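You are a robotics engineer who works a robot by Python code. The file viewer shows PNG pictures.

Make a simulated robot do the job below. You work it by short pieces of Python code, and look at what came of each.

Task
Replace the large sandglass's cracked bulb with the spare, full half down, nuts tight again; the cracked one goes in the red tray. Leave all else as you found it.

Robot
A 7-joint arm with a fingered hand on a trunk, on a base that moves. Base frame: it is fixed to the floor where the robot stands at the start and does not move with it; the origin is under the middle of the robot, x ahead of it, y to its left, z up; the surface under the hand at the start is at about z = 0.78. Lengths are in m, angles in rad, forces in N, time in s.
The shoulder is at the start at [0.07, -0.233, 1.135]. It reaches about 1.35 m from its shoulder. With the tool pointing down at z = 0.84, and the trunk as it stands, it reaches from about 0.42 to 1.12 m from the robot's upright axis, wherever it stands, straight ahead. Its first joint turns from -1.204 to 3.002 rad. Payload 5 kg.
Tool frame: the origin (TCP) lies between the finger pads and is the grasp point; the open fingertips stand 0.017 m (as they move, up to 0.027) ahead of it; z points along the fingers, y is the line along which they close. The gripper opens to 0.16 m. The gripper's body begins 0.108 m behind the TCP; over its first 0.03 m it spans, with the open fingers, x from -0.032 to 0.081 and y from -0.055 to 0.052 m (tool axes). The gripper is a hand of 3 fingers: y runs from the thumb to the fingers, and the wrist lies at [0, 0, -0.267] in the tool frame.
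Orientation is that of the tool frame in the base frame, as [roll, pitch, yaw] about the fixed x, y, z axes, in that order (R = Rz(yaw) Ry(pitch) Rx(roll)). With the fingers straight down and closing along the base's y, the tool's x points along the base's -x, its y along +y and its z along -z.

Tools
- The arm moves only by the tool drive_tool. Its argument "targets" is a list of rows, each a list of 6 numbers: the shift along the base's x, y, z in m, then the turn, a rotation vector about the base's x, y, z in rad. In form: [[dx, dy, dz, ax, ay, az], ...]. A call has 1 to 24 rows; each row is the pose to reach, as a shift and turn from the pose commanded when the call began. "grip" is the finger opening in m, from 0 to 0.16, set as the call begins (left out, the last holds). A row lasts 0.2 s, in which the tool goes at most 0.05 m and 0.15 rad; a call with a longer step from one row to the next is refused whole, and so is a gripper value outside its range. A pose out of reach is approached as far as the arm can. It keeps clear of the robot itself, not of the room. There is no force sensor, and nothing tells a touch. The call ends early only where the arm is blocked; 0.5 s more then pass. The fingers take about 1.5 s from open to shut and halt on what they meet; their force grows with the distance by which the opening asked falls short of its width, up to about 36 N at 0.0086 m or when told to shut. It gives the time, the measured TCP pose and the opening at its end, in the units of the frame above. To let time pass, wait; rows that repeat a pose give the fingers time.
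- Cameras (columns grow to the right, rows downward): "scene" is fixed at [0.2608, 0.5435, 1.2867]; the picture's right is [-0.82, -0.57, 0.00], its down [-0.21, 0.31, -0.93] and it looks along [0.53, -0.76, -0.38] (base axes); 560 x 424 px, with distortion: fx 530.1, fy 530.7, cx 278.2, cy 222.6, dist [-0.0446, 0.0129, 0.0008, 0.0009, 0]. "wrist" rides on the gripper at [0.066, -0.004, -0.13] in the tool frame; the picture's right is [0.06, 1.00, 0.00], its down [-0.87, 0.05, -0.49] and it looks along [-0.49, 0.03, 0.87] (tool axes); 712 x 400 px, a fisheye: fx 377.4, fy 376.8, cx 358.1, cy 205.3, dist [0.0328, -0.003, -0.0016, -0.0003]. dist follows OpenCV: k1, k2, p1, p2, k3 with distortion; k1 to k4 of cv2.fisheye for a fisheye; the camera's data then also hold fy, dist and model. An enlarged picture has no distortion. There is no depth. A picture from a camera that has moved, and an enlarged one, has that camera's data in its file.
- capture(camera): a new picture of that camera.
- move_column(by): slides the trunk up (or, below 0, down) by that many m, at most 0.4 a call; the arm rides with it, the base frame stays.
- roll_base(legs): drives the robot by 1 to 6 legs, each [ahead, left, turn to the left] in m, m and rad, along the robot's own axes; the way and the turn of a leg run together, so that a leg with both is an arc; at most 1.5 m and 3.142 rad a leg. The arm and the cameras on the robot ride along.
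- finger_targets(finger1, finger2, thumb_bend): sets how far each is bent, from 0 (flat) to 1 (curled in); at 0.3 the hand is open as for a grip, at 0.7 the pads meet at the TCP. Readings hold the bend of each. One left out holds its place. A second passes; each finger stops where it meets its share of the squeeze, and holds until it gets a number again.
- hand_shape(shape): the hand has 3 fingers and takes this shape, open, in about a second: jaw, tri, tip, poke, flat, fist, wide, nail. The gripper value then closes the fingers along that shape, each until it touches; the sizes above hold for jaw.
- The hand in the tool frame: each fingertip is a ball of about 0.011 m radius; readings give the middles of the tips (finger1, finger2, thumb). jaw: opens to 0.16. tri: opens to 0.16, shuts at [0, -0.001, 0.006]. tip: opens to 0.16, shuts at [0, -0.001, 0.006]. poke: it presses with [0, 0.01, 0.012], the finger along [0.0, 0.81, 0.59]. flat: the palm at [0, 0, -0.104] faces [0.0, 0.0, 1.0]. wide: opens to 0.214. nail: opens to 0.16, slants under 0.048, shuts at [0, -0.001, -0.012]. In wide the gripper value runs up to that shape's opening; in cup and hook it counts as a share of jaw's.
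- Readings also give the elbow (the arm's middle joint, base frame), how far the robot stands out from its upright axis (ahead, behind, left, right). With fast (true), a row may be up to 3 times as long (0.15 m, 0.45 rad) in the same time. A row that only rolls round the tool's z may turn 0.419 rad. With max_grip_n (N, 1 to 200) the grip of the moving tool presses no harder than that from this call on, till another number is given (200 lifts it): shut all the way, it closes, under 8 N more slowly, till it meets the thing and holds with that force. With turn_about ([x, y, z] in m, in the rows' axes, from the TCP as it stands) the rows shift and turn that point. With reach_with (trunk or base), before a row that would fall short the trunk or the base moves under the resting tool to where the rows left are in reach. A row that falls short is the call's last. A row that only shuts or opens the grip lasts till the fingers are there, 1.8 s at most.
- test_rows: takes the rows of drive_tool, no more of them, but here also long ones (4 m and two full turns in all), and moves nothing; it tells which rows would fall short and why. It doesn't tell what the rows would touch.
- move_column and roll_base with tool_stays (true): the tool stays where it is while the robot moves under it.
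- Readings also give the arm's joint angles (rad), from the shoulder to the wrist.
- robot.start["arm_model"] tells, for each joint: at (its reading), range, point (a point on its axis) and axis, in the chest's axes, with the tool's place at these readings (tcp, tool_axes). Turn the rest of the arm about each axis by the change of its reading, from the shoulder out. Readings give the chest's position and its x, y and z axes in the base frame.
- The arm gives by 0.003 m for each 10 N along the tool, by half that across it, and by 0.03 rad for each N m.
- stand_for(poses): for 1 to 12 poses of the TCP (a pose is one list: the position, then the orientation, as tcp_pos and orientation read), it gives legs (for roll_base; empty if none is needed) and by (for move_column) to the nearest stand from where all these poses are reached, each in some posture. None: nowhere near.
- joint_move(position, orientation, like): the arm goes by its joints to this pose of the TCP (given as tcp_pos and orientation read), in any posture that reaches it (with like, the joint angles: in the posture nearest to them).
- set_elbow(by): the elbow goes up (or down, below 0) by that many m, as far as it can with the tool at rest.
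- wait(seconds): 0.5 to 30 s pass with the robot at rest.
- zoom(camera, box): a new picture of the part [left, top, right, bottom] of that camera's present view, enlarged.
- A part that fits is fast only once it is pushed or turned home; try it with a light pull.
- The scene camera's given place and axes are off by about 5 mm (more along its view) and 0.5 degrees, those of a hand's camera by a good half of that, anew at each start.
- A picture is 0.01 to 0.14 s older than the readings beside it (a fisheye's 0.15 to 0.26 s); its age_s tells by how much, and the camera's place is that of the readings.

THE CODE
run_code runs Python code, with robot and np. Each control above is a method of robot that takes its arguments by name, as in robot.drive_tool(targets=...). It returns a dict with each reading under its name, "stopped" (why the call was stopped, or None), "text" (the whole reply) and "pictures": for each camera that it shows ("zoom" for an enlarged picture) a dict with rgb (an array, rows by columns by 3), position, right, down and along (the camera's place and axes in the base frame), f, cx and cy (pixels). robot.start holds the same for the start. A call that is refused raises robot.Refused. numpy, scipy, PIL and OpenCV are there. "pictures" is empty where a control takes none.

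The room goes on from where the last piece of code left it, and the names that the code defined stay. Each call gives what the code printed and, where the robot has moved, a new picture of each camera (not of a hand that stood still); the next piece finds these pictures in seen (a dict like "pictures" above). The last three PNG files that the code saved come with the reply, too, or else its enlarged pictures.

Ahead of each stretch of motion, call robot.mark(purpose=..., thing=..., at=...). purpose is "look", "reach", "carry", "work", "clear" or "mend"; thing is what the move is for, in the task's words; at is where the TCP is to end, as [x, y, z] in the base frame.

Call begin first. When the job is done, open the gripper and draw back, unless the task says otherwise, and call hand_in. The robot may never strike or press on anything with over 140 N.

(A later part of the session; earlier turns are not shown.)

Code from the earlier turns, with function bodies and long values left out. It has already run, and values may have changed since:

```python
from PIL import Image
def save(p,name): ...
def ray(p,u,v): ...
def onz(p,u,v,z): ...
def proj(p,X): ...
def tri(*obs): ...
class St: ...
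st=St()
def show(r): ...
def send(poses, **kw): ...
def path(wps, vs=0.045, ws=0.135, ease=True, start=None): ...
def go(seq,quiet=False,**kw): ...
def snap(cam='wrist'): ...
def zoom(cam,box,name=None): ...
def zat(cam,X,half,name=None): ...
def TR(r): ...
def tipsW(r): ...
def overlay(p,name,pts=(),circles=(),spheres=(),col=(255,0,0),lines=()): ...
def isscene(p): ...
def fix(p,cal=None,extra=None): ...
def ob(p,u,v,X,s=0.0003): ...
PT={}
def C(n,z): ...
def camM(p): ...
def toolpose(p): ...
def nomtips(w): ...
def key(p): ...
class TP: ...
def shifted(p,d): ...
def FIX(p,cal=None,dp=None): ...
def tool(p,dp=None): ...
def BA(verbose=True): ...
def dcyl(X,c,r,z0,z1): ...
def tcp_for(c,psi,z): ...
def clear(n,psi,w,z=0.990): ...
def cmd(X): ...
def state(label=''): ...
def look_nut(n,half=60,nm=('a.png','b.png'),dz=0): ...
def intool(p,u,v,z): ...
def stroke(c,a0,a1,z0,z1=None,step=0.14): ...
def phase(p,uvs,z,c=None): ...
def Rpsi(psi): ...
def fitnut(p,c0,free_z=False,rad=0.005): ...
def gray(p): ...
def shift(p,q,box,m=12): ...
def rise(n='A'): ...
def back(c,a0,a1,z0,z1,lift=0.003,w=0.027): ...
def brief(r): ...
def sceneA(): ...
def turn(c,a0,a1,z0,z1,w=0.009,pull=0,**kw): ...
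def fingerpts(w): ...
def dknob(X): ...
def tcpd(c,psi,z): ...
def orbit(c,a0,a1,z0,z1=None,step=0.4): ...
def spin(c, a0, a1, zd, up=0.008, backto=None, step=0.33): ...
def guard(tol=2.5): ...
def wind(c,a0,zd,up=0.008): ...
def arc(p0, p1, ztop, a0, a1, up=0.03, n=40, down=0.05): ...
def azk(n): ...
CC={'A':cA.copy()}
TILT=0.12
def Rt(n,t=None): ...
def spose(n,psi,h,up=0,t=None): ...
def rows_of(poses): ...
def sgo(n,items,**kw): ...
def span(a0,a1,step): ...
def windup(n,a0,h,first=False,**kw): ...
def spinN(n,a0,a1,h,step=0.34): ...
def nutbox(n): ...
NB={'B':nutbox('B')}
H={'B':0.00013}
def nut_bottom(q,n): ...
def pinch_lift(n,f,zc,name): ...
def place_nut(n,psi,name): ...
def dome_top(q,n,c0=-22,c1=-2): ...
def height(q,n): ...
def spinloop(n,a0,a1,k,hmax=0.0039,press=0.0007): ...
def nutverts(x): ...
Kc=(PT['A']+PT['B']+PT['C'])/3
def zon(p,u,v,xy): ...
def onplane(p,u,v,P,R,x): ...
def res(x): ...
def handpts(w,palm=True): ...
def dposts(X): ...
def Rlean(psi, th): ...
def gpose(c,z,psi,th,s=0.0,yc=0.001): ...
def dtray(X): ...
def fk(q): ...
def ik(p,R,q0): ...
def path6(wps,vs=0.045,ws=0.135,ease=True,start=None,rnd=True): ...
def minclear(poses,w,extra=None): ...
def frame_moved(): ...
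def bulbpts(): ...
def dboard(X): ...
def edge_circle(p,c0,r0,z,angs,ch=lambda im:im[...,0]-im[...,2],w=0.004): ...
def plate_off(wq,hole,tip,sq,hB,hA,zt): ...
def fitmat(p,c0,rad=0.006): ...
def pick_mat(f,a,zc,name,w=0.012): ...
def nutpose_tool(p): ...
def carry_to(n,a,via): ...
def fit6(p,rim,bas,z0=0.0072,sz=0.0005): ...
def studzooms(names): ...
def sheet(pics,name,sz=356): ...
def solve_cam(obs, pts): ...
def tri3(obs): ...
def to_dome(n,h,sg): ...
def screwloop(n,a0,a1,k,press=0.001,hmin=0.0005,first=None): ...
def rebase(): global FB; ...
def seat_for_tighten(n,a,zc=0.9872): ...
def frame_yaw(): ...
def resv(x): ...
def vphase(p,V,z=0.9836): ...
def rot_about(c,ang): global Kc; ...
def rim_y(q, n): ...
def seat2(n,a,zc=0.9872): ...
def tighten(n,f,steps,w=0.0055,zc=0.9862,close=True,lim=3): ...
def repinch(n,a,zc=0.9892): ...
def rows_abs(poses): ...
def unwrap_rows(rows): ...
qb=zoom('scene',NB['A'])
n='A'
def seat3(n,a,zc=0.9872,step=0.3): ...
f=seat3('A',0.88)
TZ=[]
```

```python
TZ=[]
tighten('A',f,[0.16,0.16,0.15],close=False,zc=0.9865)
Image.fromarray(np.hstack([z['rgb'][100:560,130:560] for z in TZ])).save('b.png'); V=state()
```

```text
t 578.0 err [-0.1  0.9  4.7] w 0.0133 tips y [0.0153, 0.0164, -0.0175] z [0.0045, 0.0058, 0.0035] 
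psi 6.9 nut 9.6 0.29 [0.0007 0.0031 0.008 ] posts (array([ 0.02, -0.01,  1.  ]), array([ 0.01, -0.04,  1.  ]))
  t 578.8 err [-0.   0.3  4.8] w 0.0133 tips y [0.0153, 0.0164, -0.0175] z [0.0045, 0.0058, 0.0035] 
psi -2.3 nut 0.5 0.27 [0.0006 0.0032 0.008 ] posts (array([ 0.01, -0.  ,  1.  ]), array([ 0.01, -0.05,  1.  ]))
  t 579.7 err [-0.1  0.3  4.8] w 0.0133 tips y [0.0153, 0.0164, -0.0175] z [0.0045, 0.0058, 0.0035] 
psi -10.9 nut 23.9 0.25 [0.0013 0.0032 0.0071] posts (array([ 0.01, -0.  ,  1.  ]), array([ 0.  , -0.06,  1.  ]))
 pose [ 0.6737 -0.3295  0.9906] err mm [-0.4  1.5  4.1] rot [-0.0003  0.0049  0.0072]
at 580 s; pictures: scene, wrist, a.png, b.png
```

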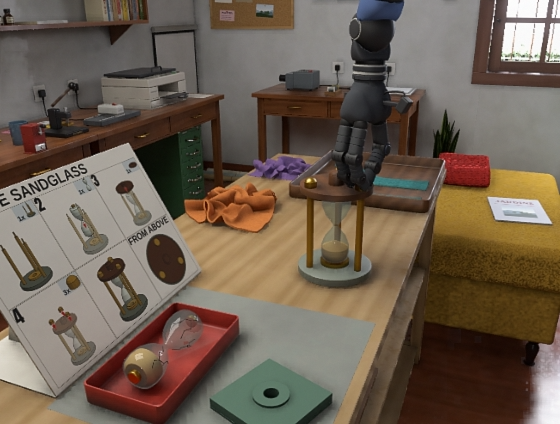

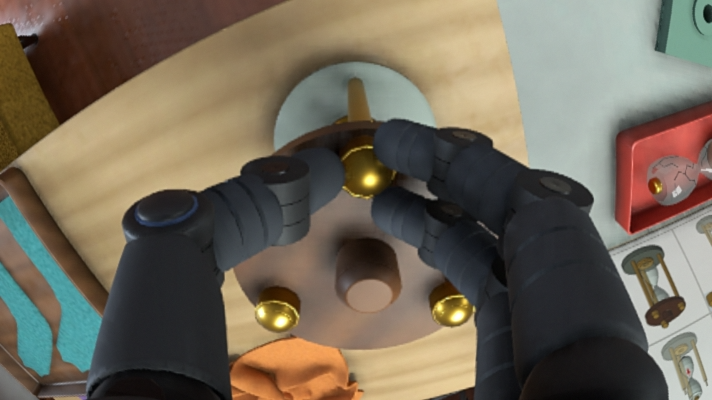

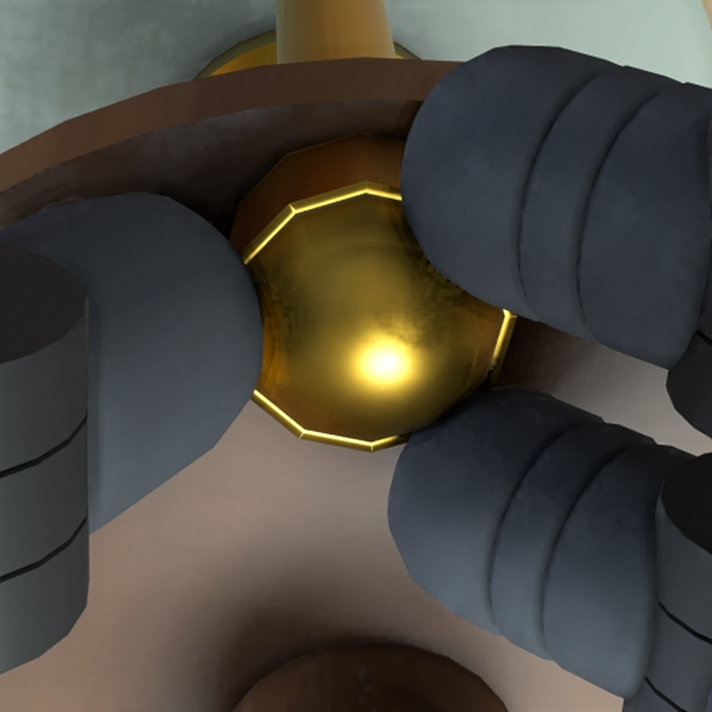

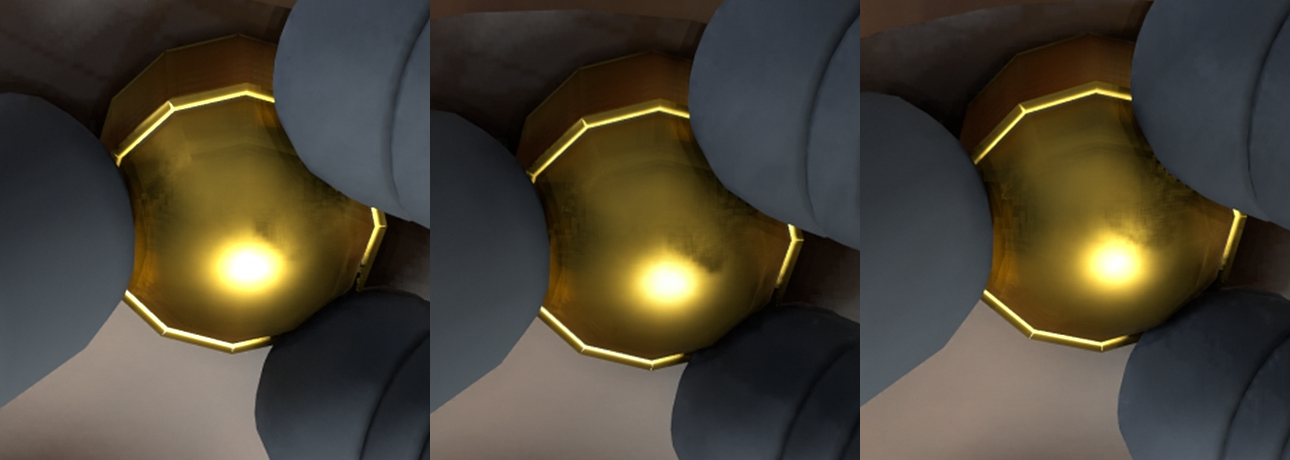

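```python
TZ=[]
tighten('A',f,[0.13,0.13],close=False,zc=0.9865)
Image.fromarray(np.hstack([z['rgb'][100:560,130:560] for z in TZ])).save('b.png'); V=state()
```

```text
t 580.5 err [-0.2  1.3  4.7] w 0.0133 tips y [0.0153, 0.0164, -0.0175] z [0.0045, 0.0058, 0.0035] 
psi -18.3 nut 20.2 0.23 [0.0018 0.0032 0.0061] posts (array([ 0.01, -0.  ,  1.  ]), array([-0.  , -0.06,  1.  ]))
  t 581.3 err [-0.1  0.4  4.2] w 0.0137 tips y [0.0133, 0.0164, -0.018] z [0.0047, 0.0058, 0.0056] 
psi -25.8 nut 18.9 0.24 [0.0001 0.0033 0.0076] posts (array([0.01, 0.  , 1.  ]), array([-0.  , -0.06,  1.  ]))
 pose [ 0.6734 -0.3296  0.9911] err mm [-0.2  1.2  4.6] rot [0.0026 0.0053 0.0087]
at 581 s; pictures: scene, wrist, a.png, b.png
```

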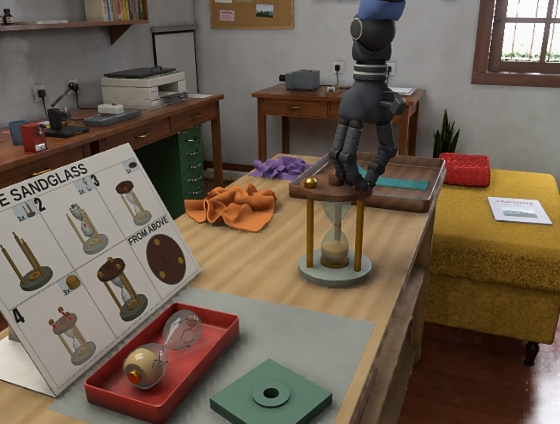

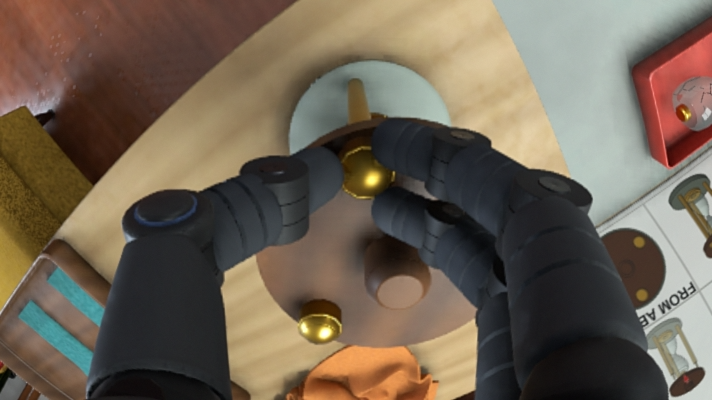

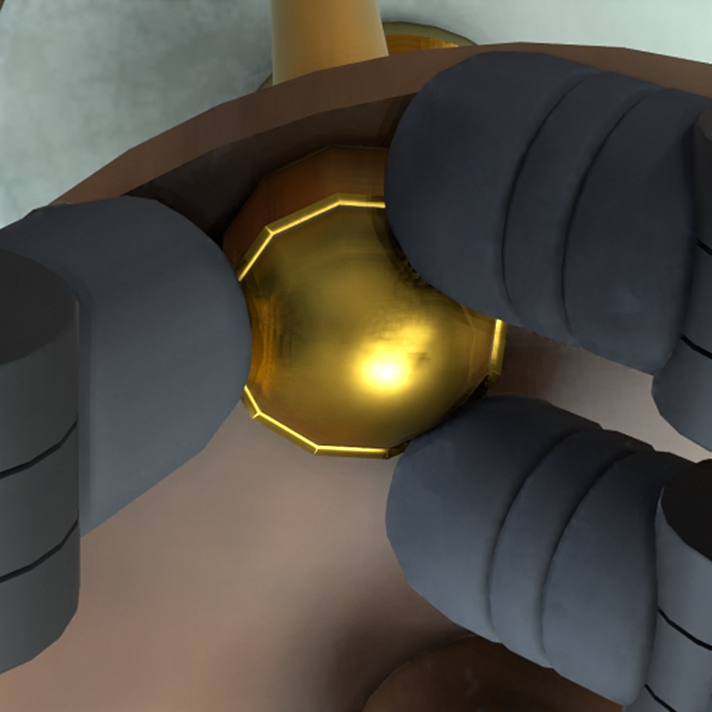

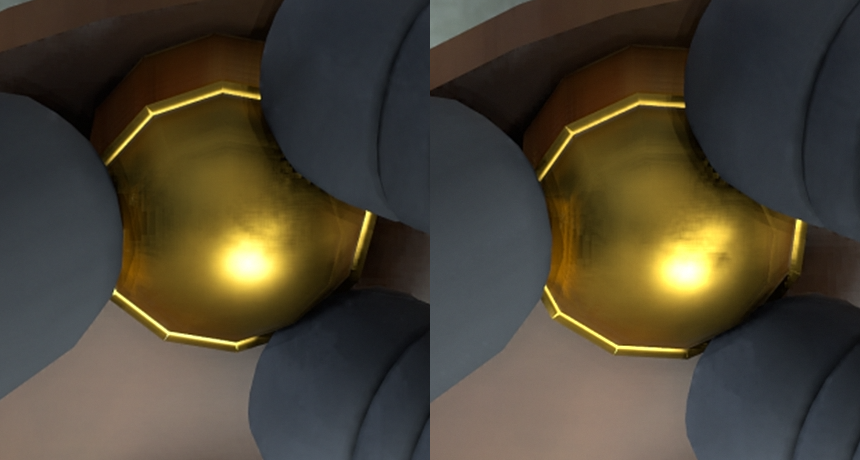

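```python
def dnut(X,c):
    r=np.linalg.norm(X[:,:2]-c[:2],axis=1); z=X[:,2]
    prof=np.array([[0.0125,0.972],[0.0125,0.9835],[0.0085,0.9885],[0.004,0.9908],[0,0.9913]])
    Q=np.concatenate([np.linspace(prof[i],prof[i+1],20) for i in range(4)])
    d=np.hypot(r[:,None]-Q[:,0],z[:,None]-Q[:,1]).min(1)
    ins=(z<0.9913)&(r<np.interp(z,prof[1:,1],prof[1:,0]))
    return np.where(ins,-d,d)
for z in (0.9915,0.9935):
  for w in (0.038,):
    X0,rr=fingerpts(w); o=[]
    for a in np.arange(-1.0,1.6,0.15):
        X=tcp_for(Kc,a,z)+Rpsi(a).apply(X0)
        o.append((round(a,2),round(1000*min((dnut(X,PT[n])-rr).min() for n in 'ABC'),1)))
    print(z,w,[(float(a),float(b)) for a,b in o],'knob',(dknob(X)-rr).min().round(4))
print(nomtips(0.038))
```

```text
0.9915 0.038 [(-1.0, -0.5), (-0.85, 0.9), (-0.7, 3.9), (-0.55, 3.7), (-0.4, 0.7), (-0.25, -0.5), (-0.1, 0.0), (0.05, 1.7), (0.2, 1.2), (0.35, -1.1), (0.5, -0.8), (0.65, 1.6), (0.8, 1.2), (0.95, -0.1), (1.1, -0.4), (1.25, 1.1), (1.4, 3.9), (1.55, 3.4)] knob 0.0048
0.9935 0.038 [(-1.0, -0.0), (-0.85, 1.5), (-0.7, 5.3), (-0.55, 4.9), (-0.4, 1.1), (-0.25, -0.0), (-0.1, 1.2), (0.05, 2.7), (0.2, 1.9), (0.35, -0.6), (0.5, -0.3), (0.65, 2.3), (0.8, 2.3), (0.95, 1.0), (1.1, -0.0), (1.25, 1.7), (1.4, 5.6), (1.55, 4.7)] knob 0.0048
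[[ 0.015  0.03   0.006]
 [-0.015  0.03   0.006]
 [ 0.    -0.031  0.005]]
at 581 s; pictures: none, as the robot has not moved
```

```python
print(clear('A',st.psi,0.027,0.992),clear('A',st.psi,0.038,1.005))
a=st.psi; aK=-0.62
robot.mark(purpose='clear',thing='third nut',at=[0.674,-0.33,1.02])
p0=tcp_for(CC['A'],a,0.9900)
go([(p0,a),(p0+[0,0,0.006],a)],quiet=True,grip=0.026)
tg=tcp_for(Kc,aK,1.024)-np.array([0,0.0012,0.002])
robot.mark(purpose='reach',thing='sandglass knob',at=[float(x) for x in tcp_for(Kc,aK,0.9925)])
seq=[(p0+[0,0,0.024],a),(p0*0.75+tg*0.25+[0,0,0.028],a-0.05),(p0*0.3+tg*0.7+[0,0,0.013],a-0.13),(tg,aK),(tg,aK)]
brief(go(seq,quiet=True,grip=0.039)); guard()
zk_=zat('wrist',np.r_[Kc[:2],0.998],60,'k.png')
FN={}
for n in 'ABC':
    z_=zat('wrist',C(n,0.9836),40); FN[n]=fitnut(z_,C(n,0.9836),rad=0.006); FN[n]['z']=z_; print(n,FN[n]['c'],FN[n]['ph'],FN[n]['score'])
Image.fromarray(np.hstack([FN[n]['z']['rgb'] for n in 'ABC'])).save('b.png')
```

```text
0.010880821556865487 0.013045963091770505
  t 583.6 err [-0.1  1.   2.2] w 0.0397 tips y [0.0309, 0.0299, -0.0312] z [0.0062, 0.0057, 0.0042] 
frame [-0.02 -0.01  1.  ] 
A [ 0.6731 -0.3253  0.9836] 19.3 0.73
B [ 0.7624 -0.2875  0.9836] 1.2 0.02
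C [ 0.7505 -0.3825  0.9836] 23.6 0.43
at 584 s; pictures: scene, wrist, k.png
```

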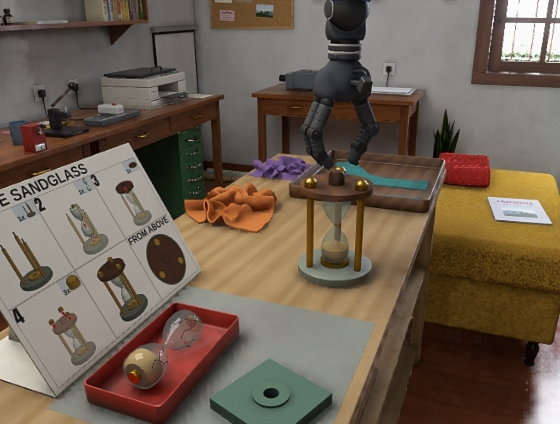

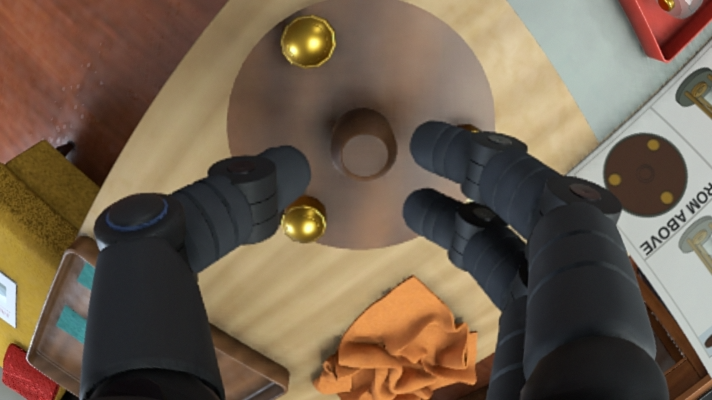

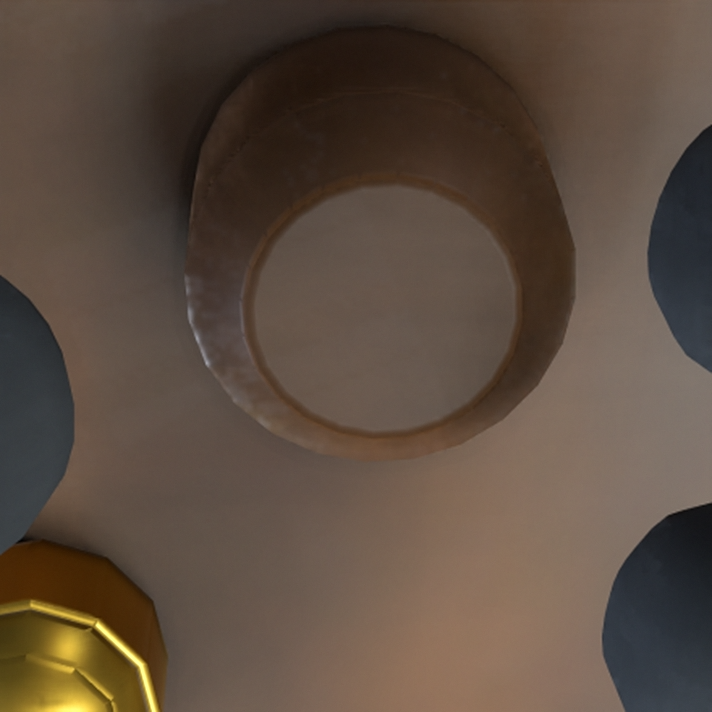

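```python
n='C'; PT['C'][:2]=[0.7517,-0.3842]; CC['C'][:2]=[0.7523,-0.3860]; a=-1.1
robot.mark(purpose='work',thing='far nut',at=[float(x) for x in tcp_for(CC[n],a,0.989)])
p0=st.p.copy(); p1=tcp_for(CC[n],a,1.016)
seq=[(p0*0.7+p1*0.3+[0,0,0.002],-0.76),(p0*0.3+p1*0.7+[0,0,0.004],-0.9),(p1,-1.03),(tcp_for(CC[n],a,1.003),a),(tcp_for(CC[n],a,0.994),a),(tcp_for(CC[n],a,0.9888),a),(tcp_for(CC[n],a,0.9888),a)]
brief(go(seq,quiet=True,grip=0.028)); guard(); rebase()
zz=zat('wrist',C(n,0.9836),70,'a.png'); f=fitnut(zz,C(n,0.9836),rad=0.005); print(f); q=zoom('scene',nutbox('C'),'b.png')
```

```text
t 585.3 err [-0.7 -0.8  2.9] w 0.0266 tips y [0.0252, 0.0248, -0.0256] z [0.0069, 0.0071, 0.005] 
frame [-0.02 -0.02  1.  ] 
{'c': array([ 0.7515, -0.3831,  0.9836]), 'ph': 22.6, 'score': 0.46, 't': array([0.0023, 0.0034, 0.0067])}
at 585 s; pictures: scene, wrist, a.png, b.png
```

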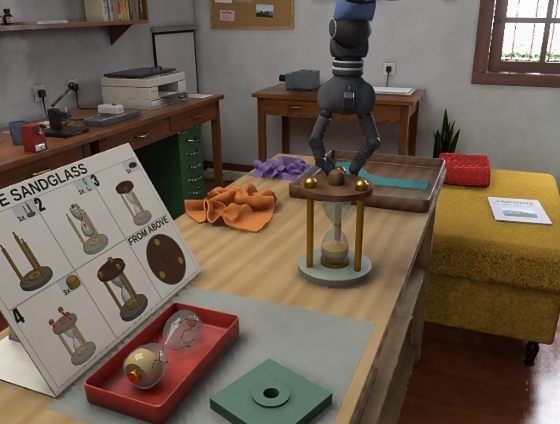

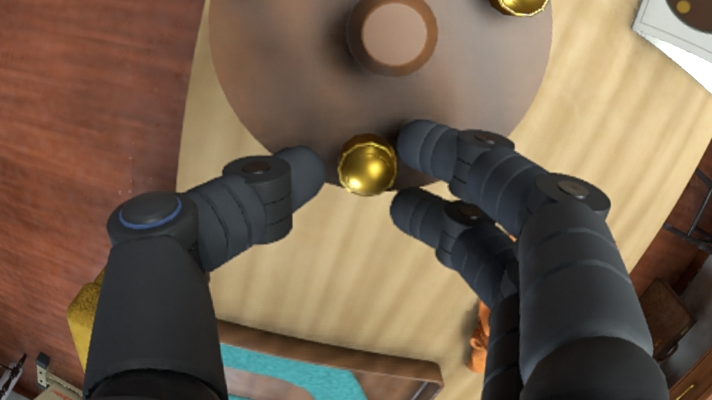

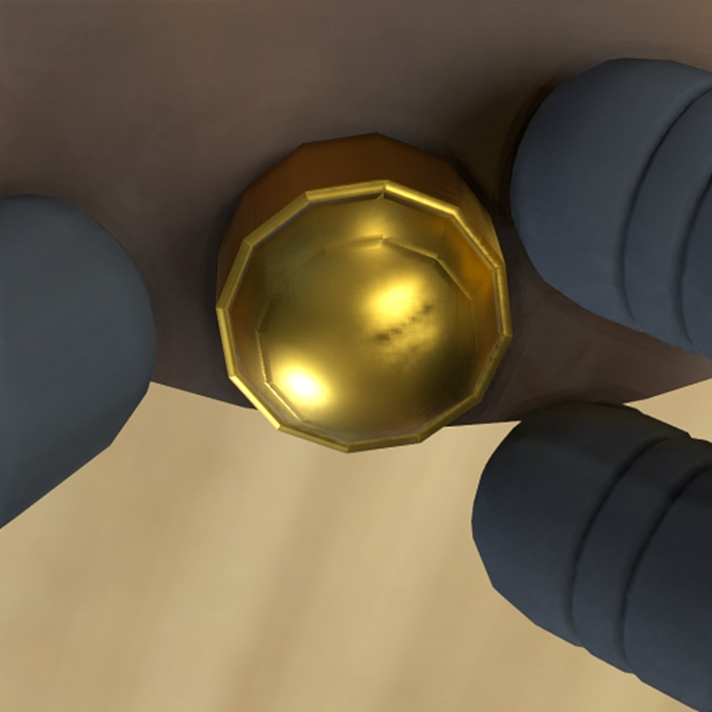

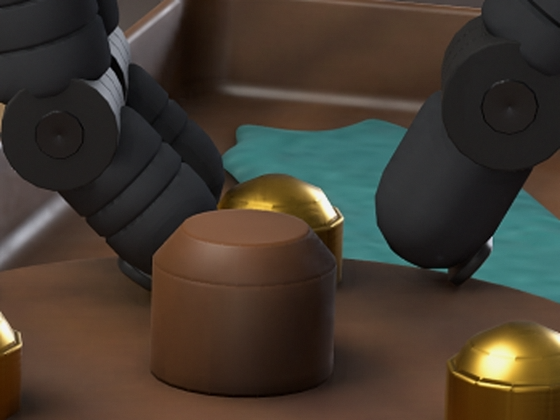

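```python
cn=st.p+st.R.apply(f['t']); CC['C'][:2]=cn[:2]; print(cn)
s=(tcp_for(CC['C'],st.psi,0.9877),st.psi); brief(go([s],quiet=True)); brief(go([s,s],quiet=True,grip=0.006))
TZ=[]
tighten('C',f,[0.15,0.13,0.13],close=False,zc=0.9858)
Image.fromarray(np.hstack([z['rgb'][100:560,130:560] for z in TZ])).save('b.png'); V=state()
```

```text
[ 0.7526 -0.3833  0.9822]
  t 585.7 err [-1.1 -0.2  2.9] w 0.0266 tips y [0.0252, 0.0248, -0.0261] z [0.0069, 0.0071, 0.0054] 
  t 586.9 err [-2.5  1.3  7.1] w 0.0127 tips y [0.0104, 0.016, -0.0076] z [0.0042, 0.0048, -0.0005] 
  t 587.9 err [-1.4  2.9  8.1] w 0.013 tips y [0.0089, 0.016, -0.0076] z [0.0036, 0.0048, -0.0005] 
psi -71.6 nut 28.5 0.05 [-0.0031 -0.0007  0.0104] posts (array([-1.79,  0.98,  0.99]), array([-1.46,  0.41,  0.99]))
  t 588.6 err [-1.2  2.1  9.1] w 0.013 tips y [0.0078, 0.0174, -0.0076] z [0.0032, 0.0062, -0.0005] 
psi -79.1 nut 1.4 0.06 [-0.005  -0.002   0.0106] posts (array([-1.92,  0.85,  0.99]), array([-1.68,  0.21,  0.99]))
  t 589.4 err [-1.3  2.2  8.7] w 0.0131 tips y [0.006, 0.0165, -0.0076] z [0.0036, 0.0069, -0.0011] 
psi -86.5 nut 29.9 0.05 [0.0002 0.001  0.01  ] posts (array([-1.94,  0.79,  0.99]), array([-1.7 ,  0.18,  0.99]))
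 pose [ 0.7501 -0.3807  0.9936] err mm [-0.3  2.8  7.8] rot [ 0.001  -0.0042  0.0081]
at 589 s; pictures: scene, wrist, a.png, b.png
```

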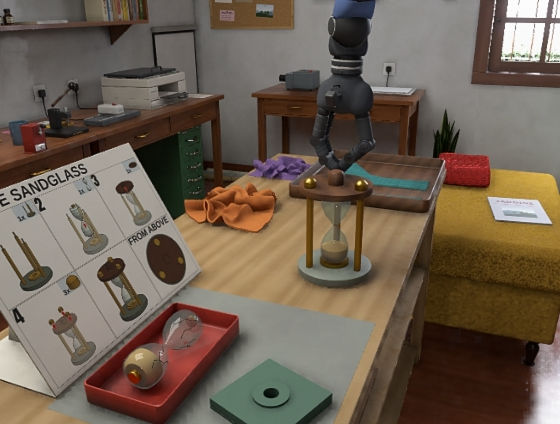

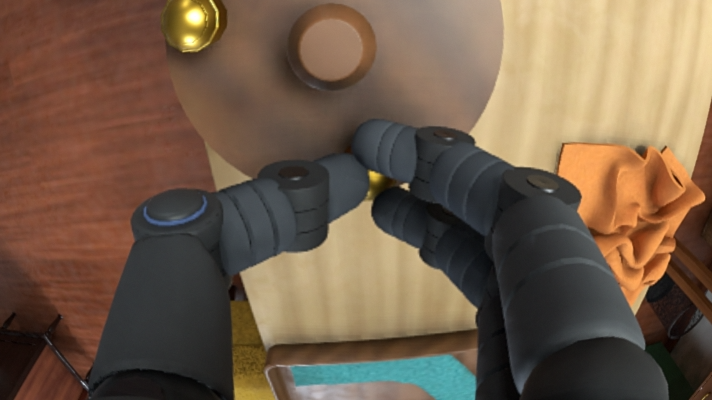

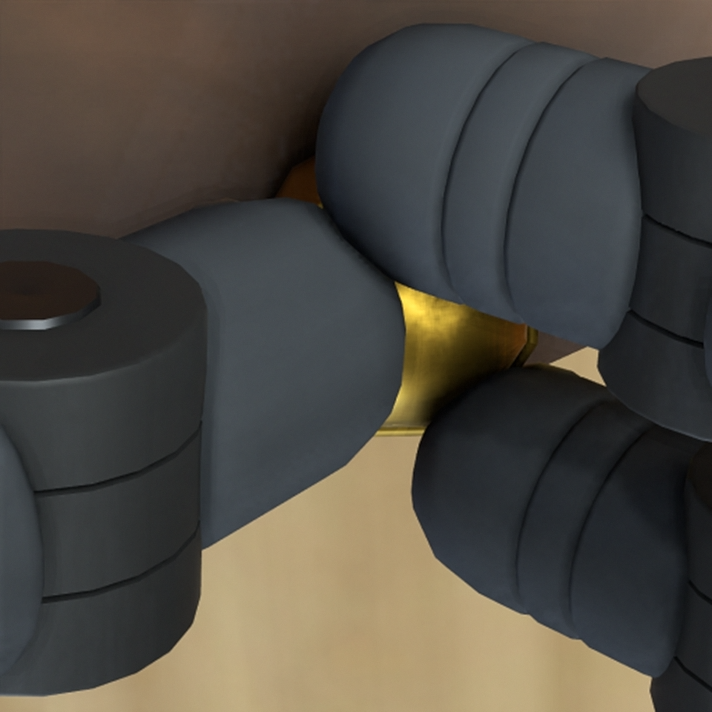

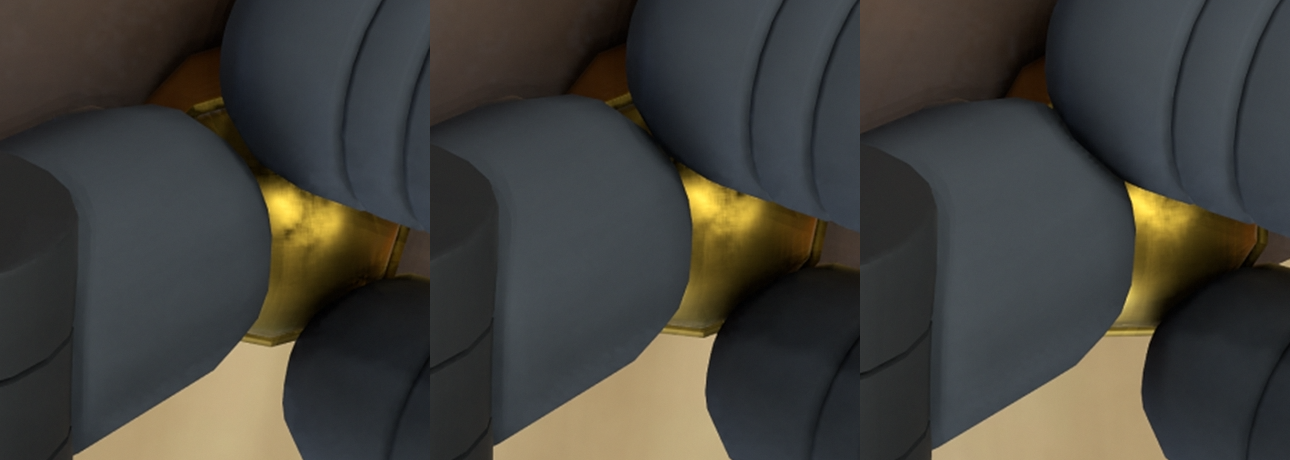

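```python
n='C'; a0=st.psi; a=-1.25
robot.mark(purpose='mend',thing='far nut',at=[float(x) for x in tcp_for(CC[n],a,0.989)])
CC['C'][:2]=[0.7525,-0.3838]
seq=[(tcp_for(CC[n],a0,0.993),a0),(tcp_for(CC[n],a0+0.09,0.994),a0+0.09),(tcp_for(CC[n],a-0.06,0.992),a-0.06),(tcp_for(CC[n],a,0.9872),a),(tcp_for(CC[n],a,0.9872),a)]
brief(go(seq,quiet=True,grip=0.027)); print(frame_moved(),frame_yaw())
zz=zat('wrist',C(n,0.9836),70,'a.png'); f=fitnut(zz,C(n,0.9836),rad=0.005); print(f); q=zoom('scene',nutbox('C'),'b.png')
```

```text
t 590.6 err [0.2 2.8 4.1] w 0.0269 tips y [0.0244, 0.0247, -0.0272] z [0.0062, 0.0066, 0.0048] 
[-2.24  0.21  0.99] (array([-1.86,  0.86,  0.99]), array([-1.59,  0.22,  0.99]))
{'c': array([ 0.7523, -0.3823,  0.9836]), 'ph': 23.8, 'score': 0.47, 't': array([-0.0007,  0.0028,  0.0069])}
at 591 s; pictures: scene, wrist, a.png, b.png
```

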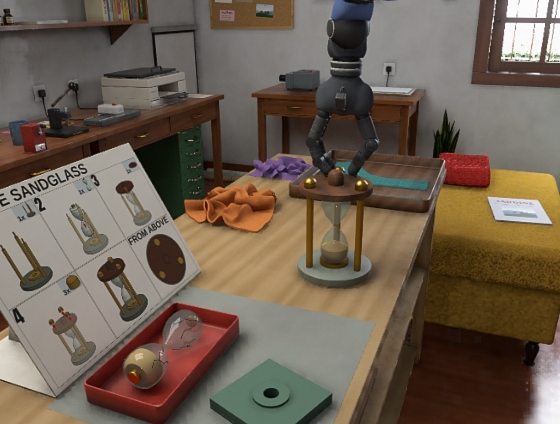

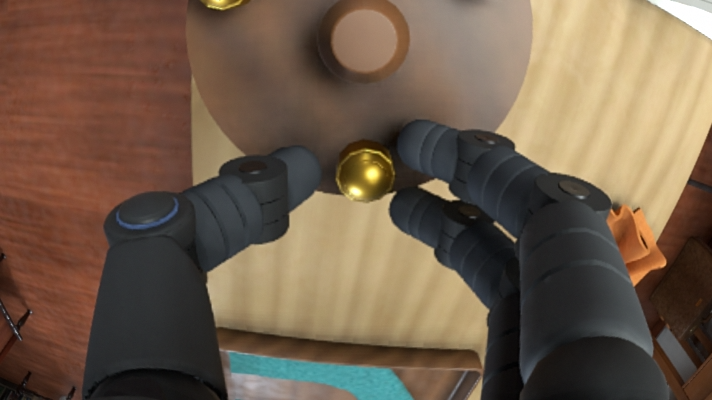

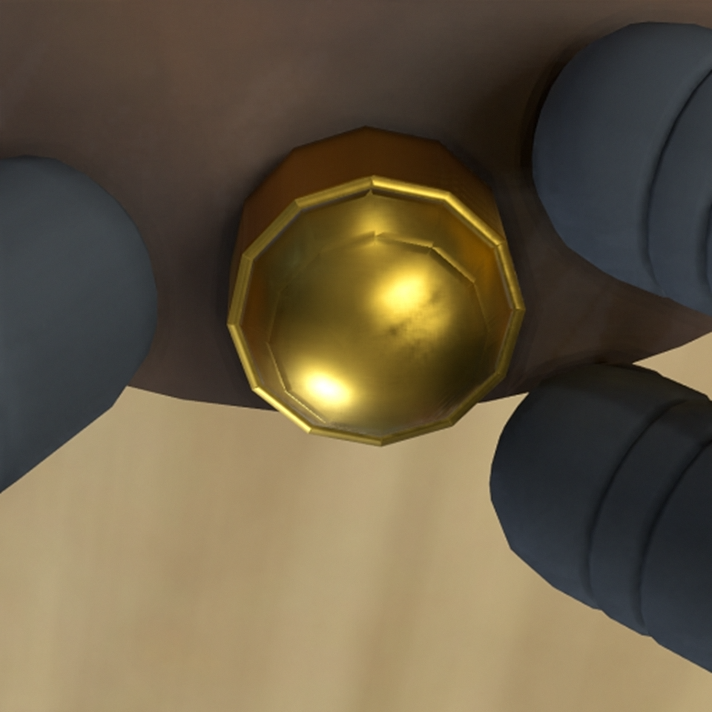

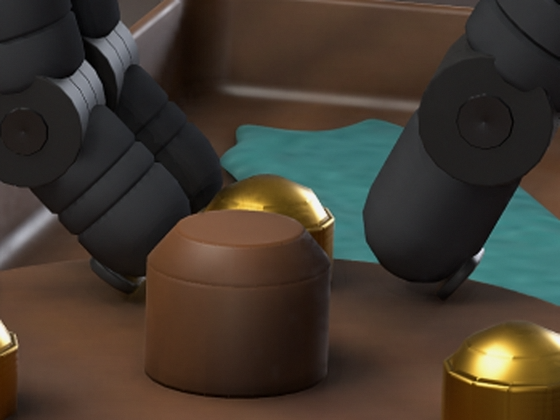

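```python
rebase(); cn=st.p+st.R.apply(f['t']); CC['C'][:2]=0.6*cn[:2]+0.4*CC['C'][:2]; print(cn)
s=(tcp_for(CC['C'],st.psi,0.9864),st.psi); brief(go([s,s],quiet=True,grip=0.0115))
s=(tcp_for(CC['C'],st.psi,0.9856),st.psi); r=go([s],quiet=True,grip=0.0065); brief(r)
TZ=[]
if r['fingertips'][2][1]<-0.0135: tighten('C',f,[0.14,0.13],close=False,zc=0.9856)
else: TZ.append(zat('wrist',C('C',0.9836),70))
Image.fromarray(np.hstack([z['rgb'][100:560,130:560] for z in TZ])).save('b.png'); V=state()
```

```text
[ 0.7535 -0.3842  0.9804]
  t 591.5 err [0.  1.3 2.7] w 0.0173 tips y [0.0155, 0.0185, -0.0182] z [0.0046, 0.0061, 0.0044] 
  t 592.2 err [-0.4  1.4  3.4] w 0.0167 tips y [0.0144, 0.0156, -0.0169] z [0.0034, 0.0061, 0.0031] 
  t 593.3 err [-1.   2.9  6.1] w 0.0164 tips y [0.0106, 0.016, -0.0145] z [0.0027, 0.0048, 0.0021] 
psi -79.6 nut 0.9 0.07 [0.0009 0.0029 0.0077] posts (array([0., 0., 1.]), array([-0.01, -0.06,  1.  ]))
  t 594.4 err [0.8 1.4 3.1] w 0.0188 tips y [0.0172, 0.0171, -0.0188] z [0.0047, 0.0046, 0.0029] 
psi -87.1 nut 23.8 0.36 [-0.0001  0.0023  0.0047] posts (array([-0.01, -0.  ,  1.  ]), array([-0.01, -0.06,  1.  ]))
 pose [ 0.7509 -0.3838  0.9883] err mm [-0.   0.4  2.7] rot [0.0026 0.0031 0.0017]
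at 594 s; pictures: scene, wrist, a.png, b.png
```

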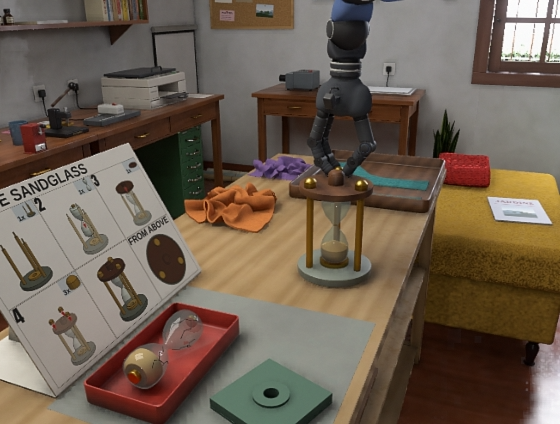

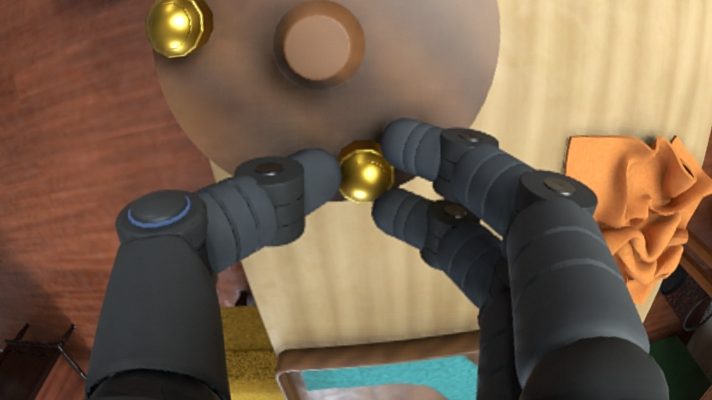

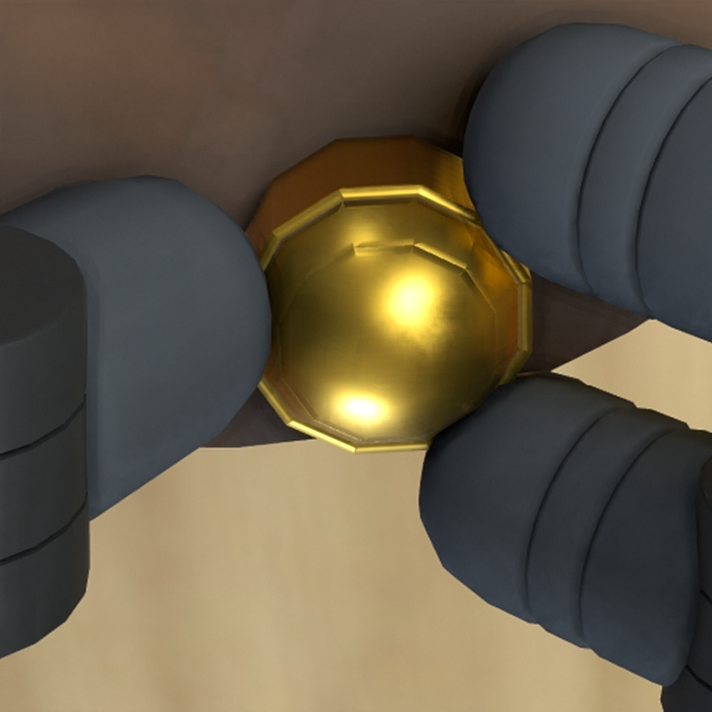

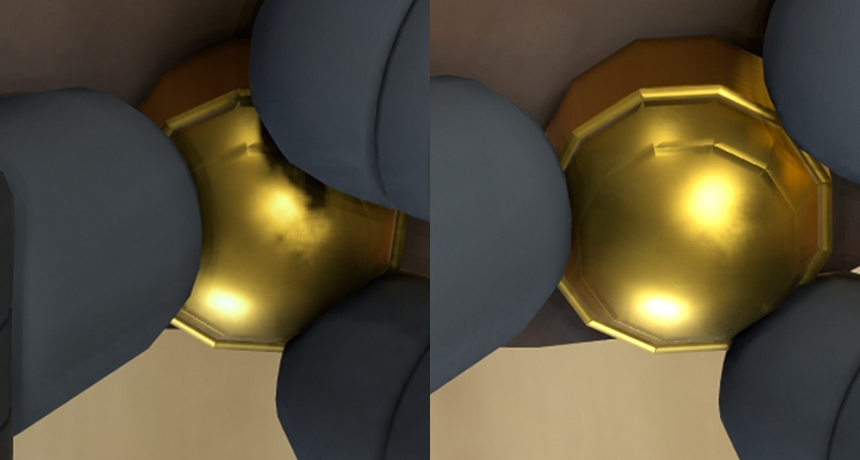

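```python
s=(st.p.copy(),st.psi); r=go([s],quiet=True,grip=0.0098); brief(r)
TZ=[]
tighten('C',f,[0.13,0.12],close=False,zc=0.9852)
Image.fromarray(np.hstack([z['rgb'][100:560,130:560] for z in TZ])).save('b.png'); V=state()
```

```text
t 595.1 err [0.8 1.2 3.3] w 0.017 tips y [0.0162, 0.0161, -0.0182] z [0.0049, 0.0051, 0.0046] 
  t 596.2 err [-0.5  1.7  2.7] w 0.0159 tips y [0.0161, 0.0156, -0.0166] z [0.0052, 0.0065, 0.0029] 
psi -94.5 nut 24.2 0.25 [0.0002 0.003  0.0058] posts (array([-0.01, -0.  ,  1.  ]), array([-0.01, -0.06,  1.  ]))
  t 597.1 err [-0.7  1.8  3.1] w 0.0165 tips y [0.0144, 0.0164, -0.016] z [0.0052, 0.0059, 0.0033] 
psi -101.4 nut 22.9 0.23 [0.0003 0.0034 0.0056] posts (array([-0.01,  0.  ,  1.  ]), array([-0.02, -0.07,  1.  ]))
 pose [ 0.7509 -0.3814  0.9891] err mm [-0.1  2.2  3.9] rot [-0.0024  0.0052  0.0147]
at 597 s; pictures: scene, wrist, a.png, b.png
```

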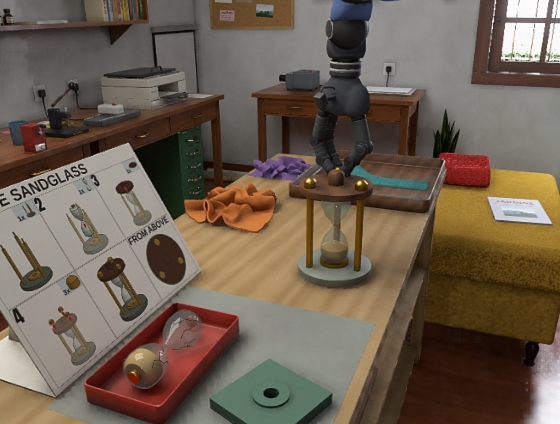

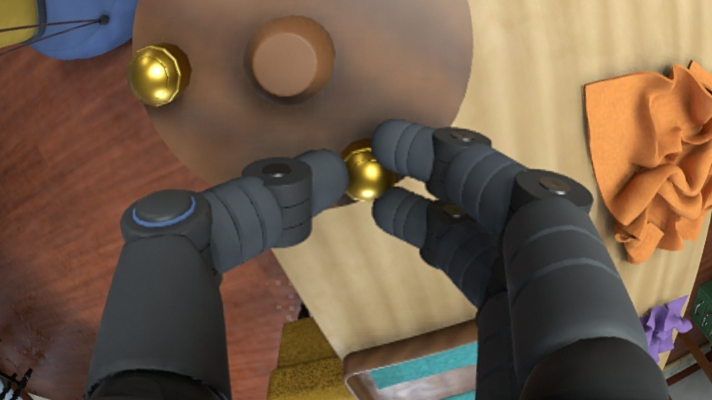

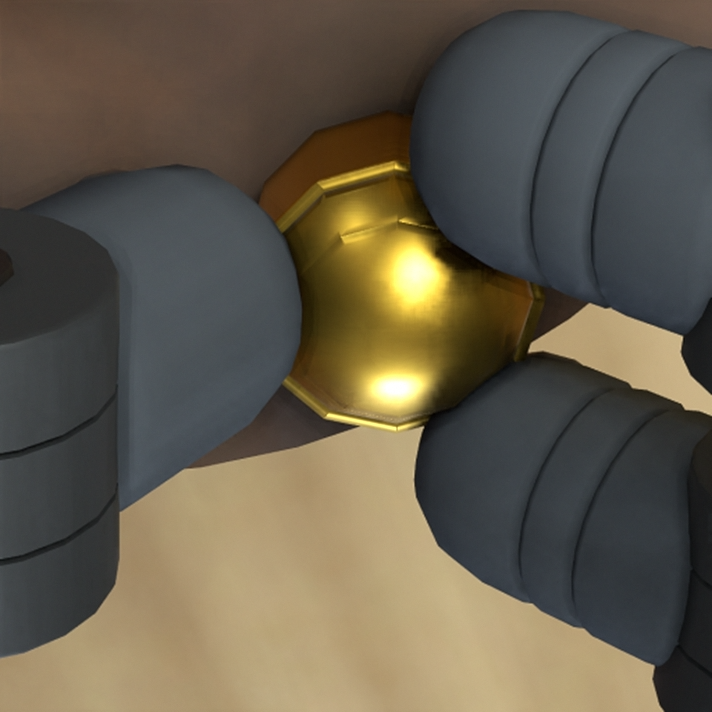

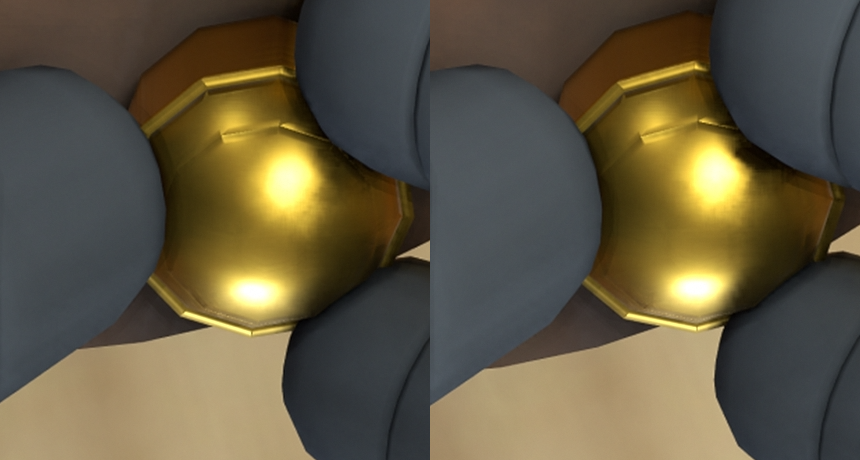

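```python
TZ=[]
tighten('C',f,[0.12],close=False,zc=0.9850); V=state()
```

```text
t 598.2 err [0.1 1.1 5.7] w 0.0162 tips y [0.0127, 0.0164, -0.0172] z [0.0052, 0.0059, 0.0028] 
psi -108.3 nut 21.8 0.22 [-0.0003  0.003   0.0071] posts (array([-0.01, -0.01,  1.  ]), array([-0.03, -0.08,  1.  ]))
 pose [ 0.7516 -0.3804  0.9906] err mm [0.6 3.  5.6] rot [0.0026 0.0057 0.0151]
at 598 s; pictures: scene, wrist, a.png
```

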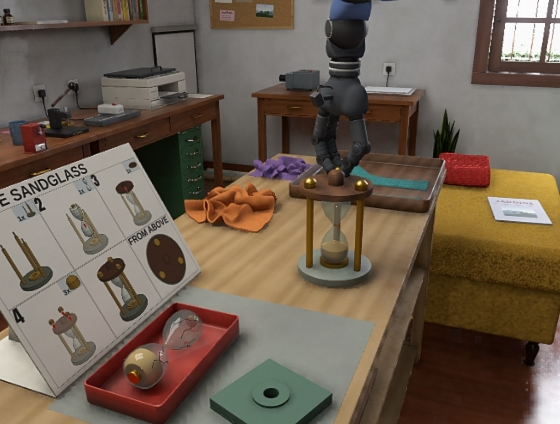

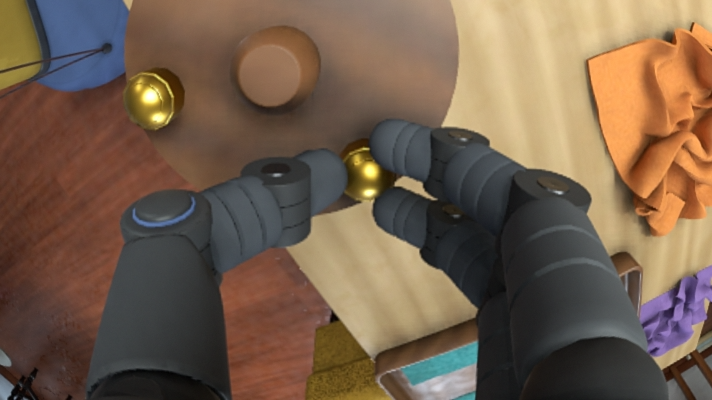

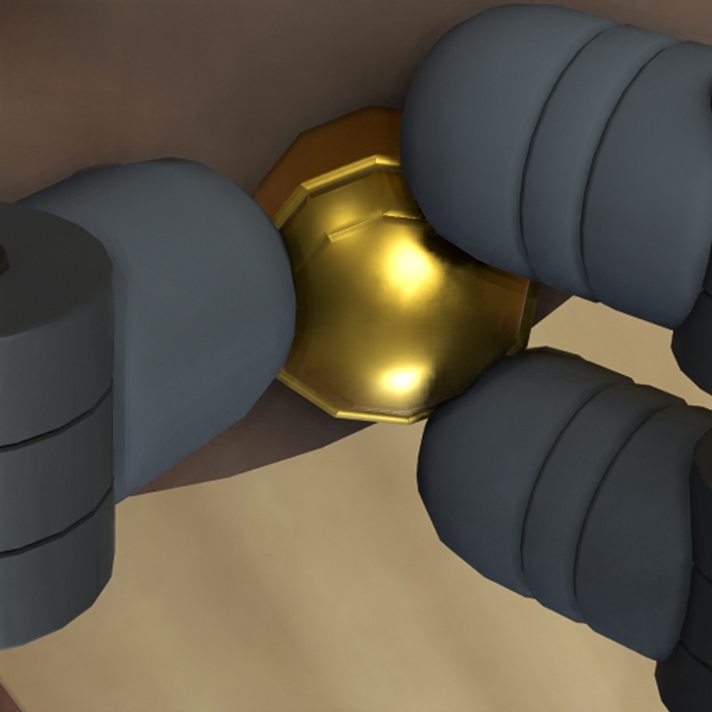

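```python
a=st.psi; aK=-0.62
robot.mark(purpose='clear',thing='far nut',at=[0.751,-0.383,1.02])
p0=tcp_for(CC['C'],a,0.9900)
go([(p0,a),(p0+[0,0,0.006],a)],quiet=True,grip=0.027)
Kc[:2]=[0.7297,-0.3318]
tg=tcp_for(Kc,aK,1.022)-np.array([0,0.0012,0.002])
robot.mark(purpose='reach',thing='sandglass knob',at=[float(x) for x in tcp_for(Kc,aK,0.9925)])
seq=path([(p0+[0,0,0.028],a+0.2),(p0*0.5+tg*0.5+[0,0,0.022],-1.1),(tg+[0,0,0.003],aK-0.08),(tg,aK)],ws=0.14); seq.append(seq[-1])
brief(go(seq,quiet=True,grip=0.039)); guard()
zk_=zat('wrist',np.r_[Kc[:2],0.998],60,'k.png')
FN={}
for n in 'AC':
    z_=zat('wrist',C(n,0.9836),40); FN[n]=fitnut(z_,C(n,0.9836),rad=0.006); print(n,FN[n]['c'],FN[n]['ph'],FN[n]['score'])
d=FN['C']['c']-FN['A']['c']; print('azK',np.degrees(np.arctan2(d[1],d[0]))+30,np.linalg.norm(d))
```

```text
t 601.8 err [-1.1  2.5  2.5] w 0.0385 tips y [0.0291, 0.0296, -0.0301] z [0.0066, 0.0064, 0.0047] 
frame [-0.02 -0.    1.  ] 
A [ 0.6742 -0.3262  0.9836] 19.8 0.61
C [ 0.7534 -0.3822  0.9836] 24.2 0.38
azK -5.281976370251087 0.09702235470390694
at 602 s; pictures: scene, wrist, k.png
```

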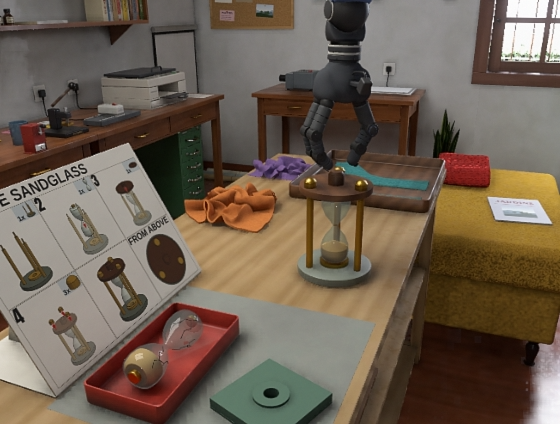

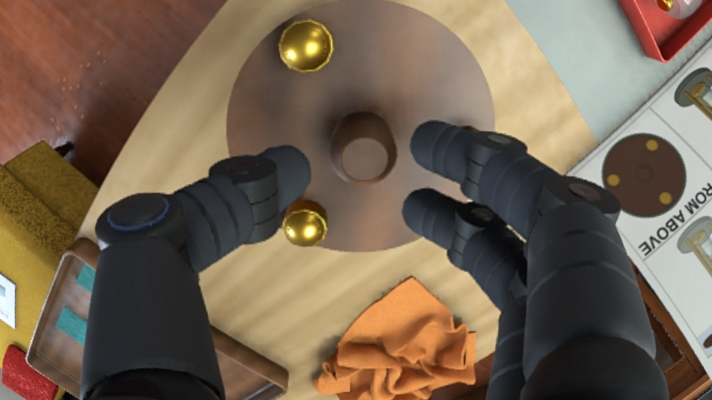

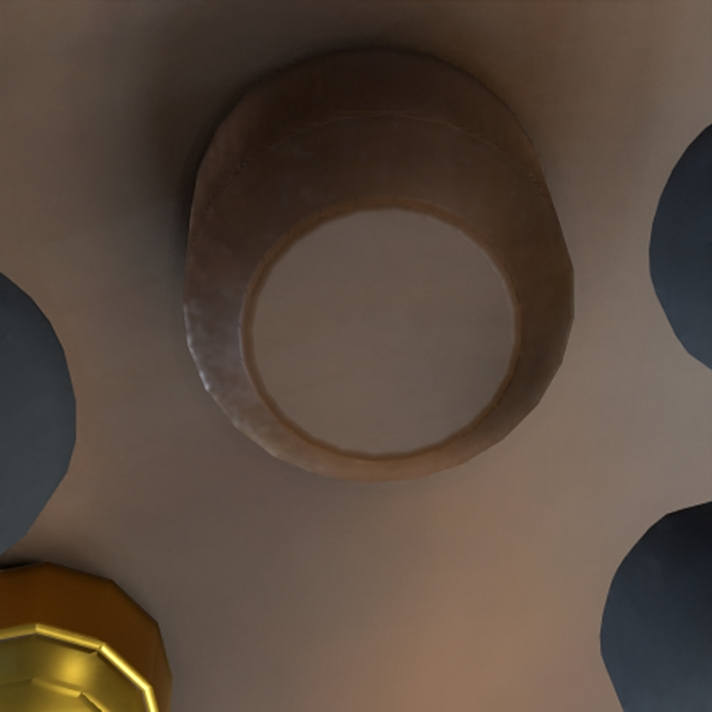

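```python
XK=onz(FIX(zk_),383,332,0.998); P,R=tool(zk_); tk=R.inv().apply(XK-P); print(XK,tk)
cK=st.p+st.R.apply(tk); print(cK)
s=(tcp_for(cK,aK,0.9895)+st.R.apply([0,0.0005,0]),aK); rebase()
brief(go([(s[0]+[0,0,0.016],aK),(s[0]+[0,0,0.005],aK),s,s],quiet=True)); guard()
zk2_=zat('wrist',np.r_[Kc[:2],0.995],70,'k.png'); q=zoom('scene',[295,145,385,212],'b.png')
```

```text
[ 0.7305 -0.3303  0.998 ] [-0.0007  0.0025  0.0256]
[ 0.731  -0.3325  0.9945]
  t 602.8 err [-0.7  1.2  3.1] w 0.0385 tips y [0.0291, 0.0296, -0.0301] z [0.0066, 0.0064, 0.0047] 
frame [ 0. -0.  1.]
at 603 s; pictures: scene, wrist, k.png, b.png
```

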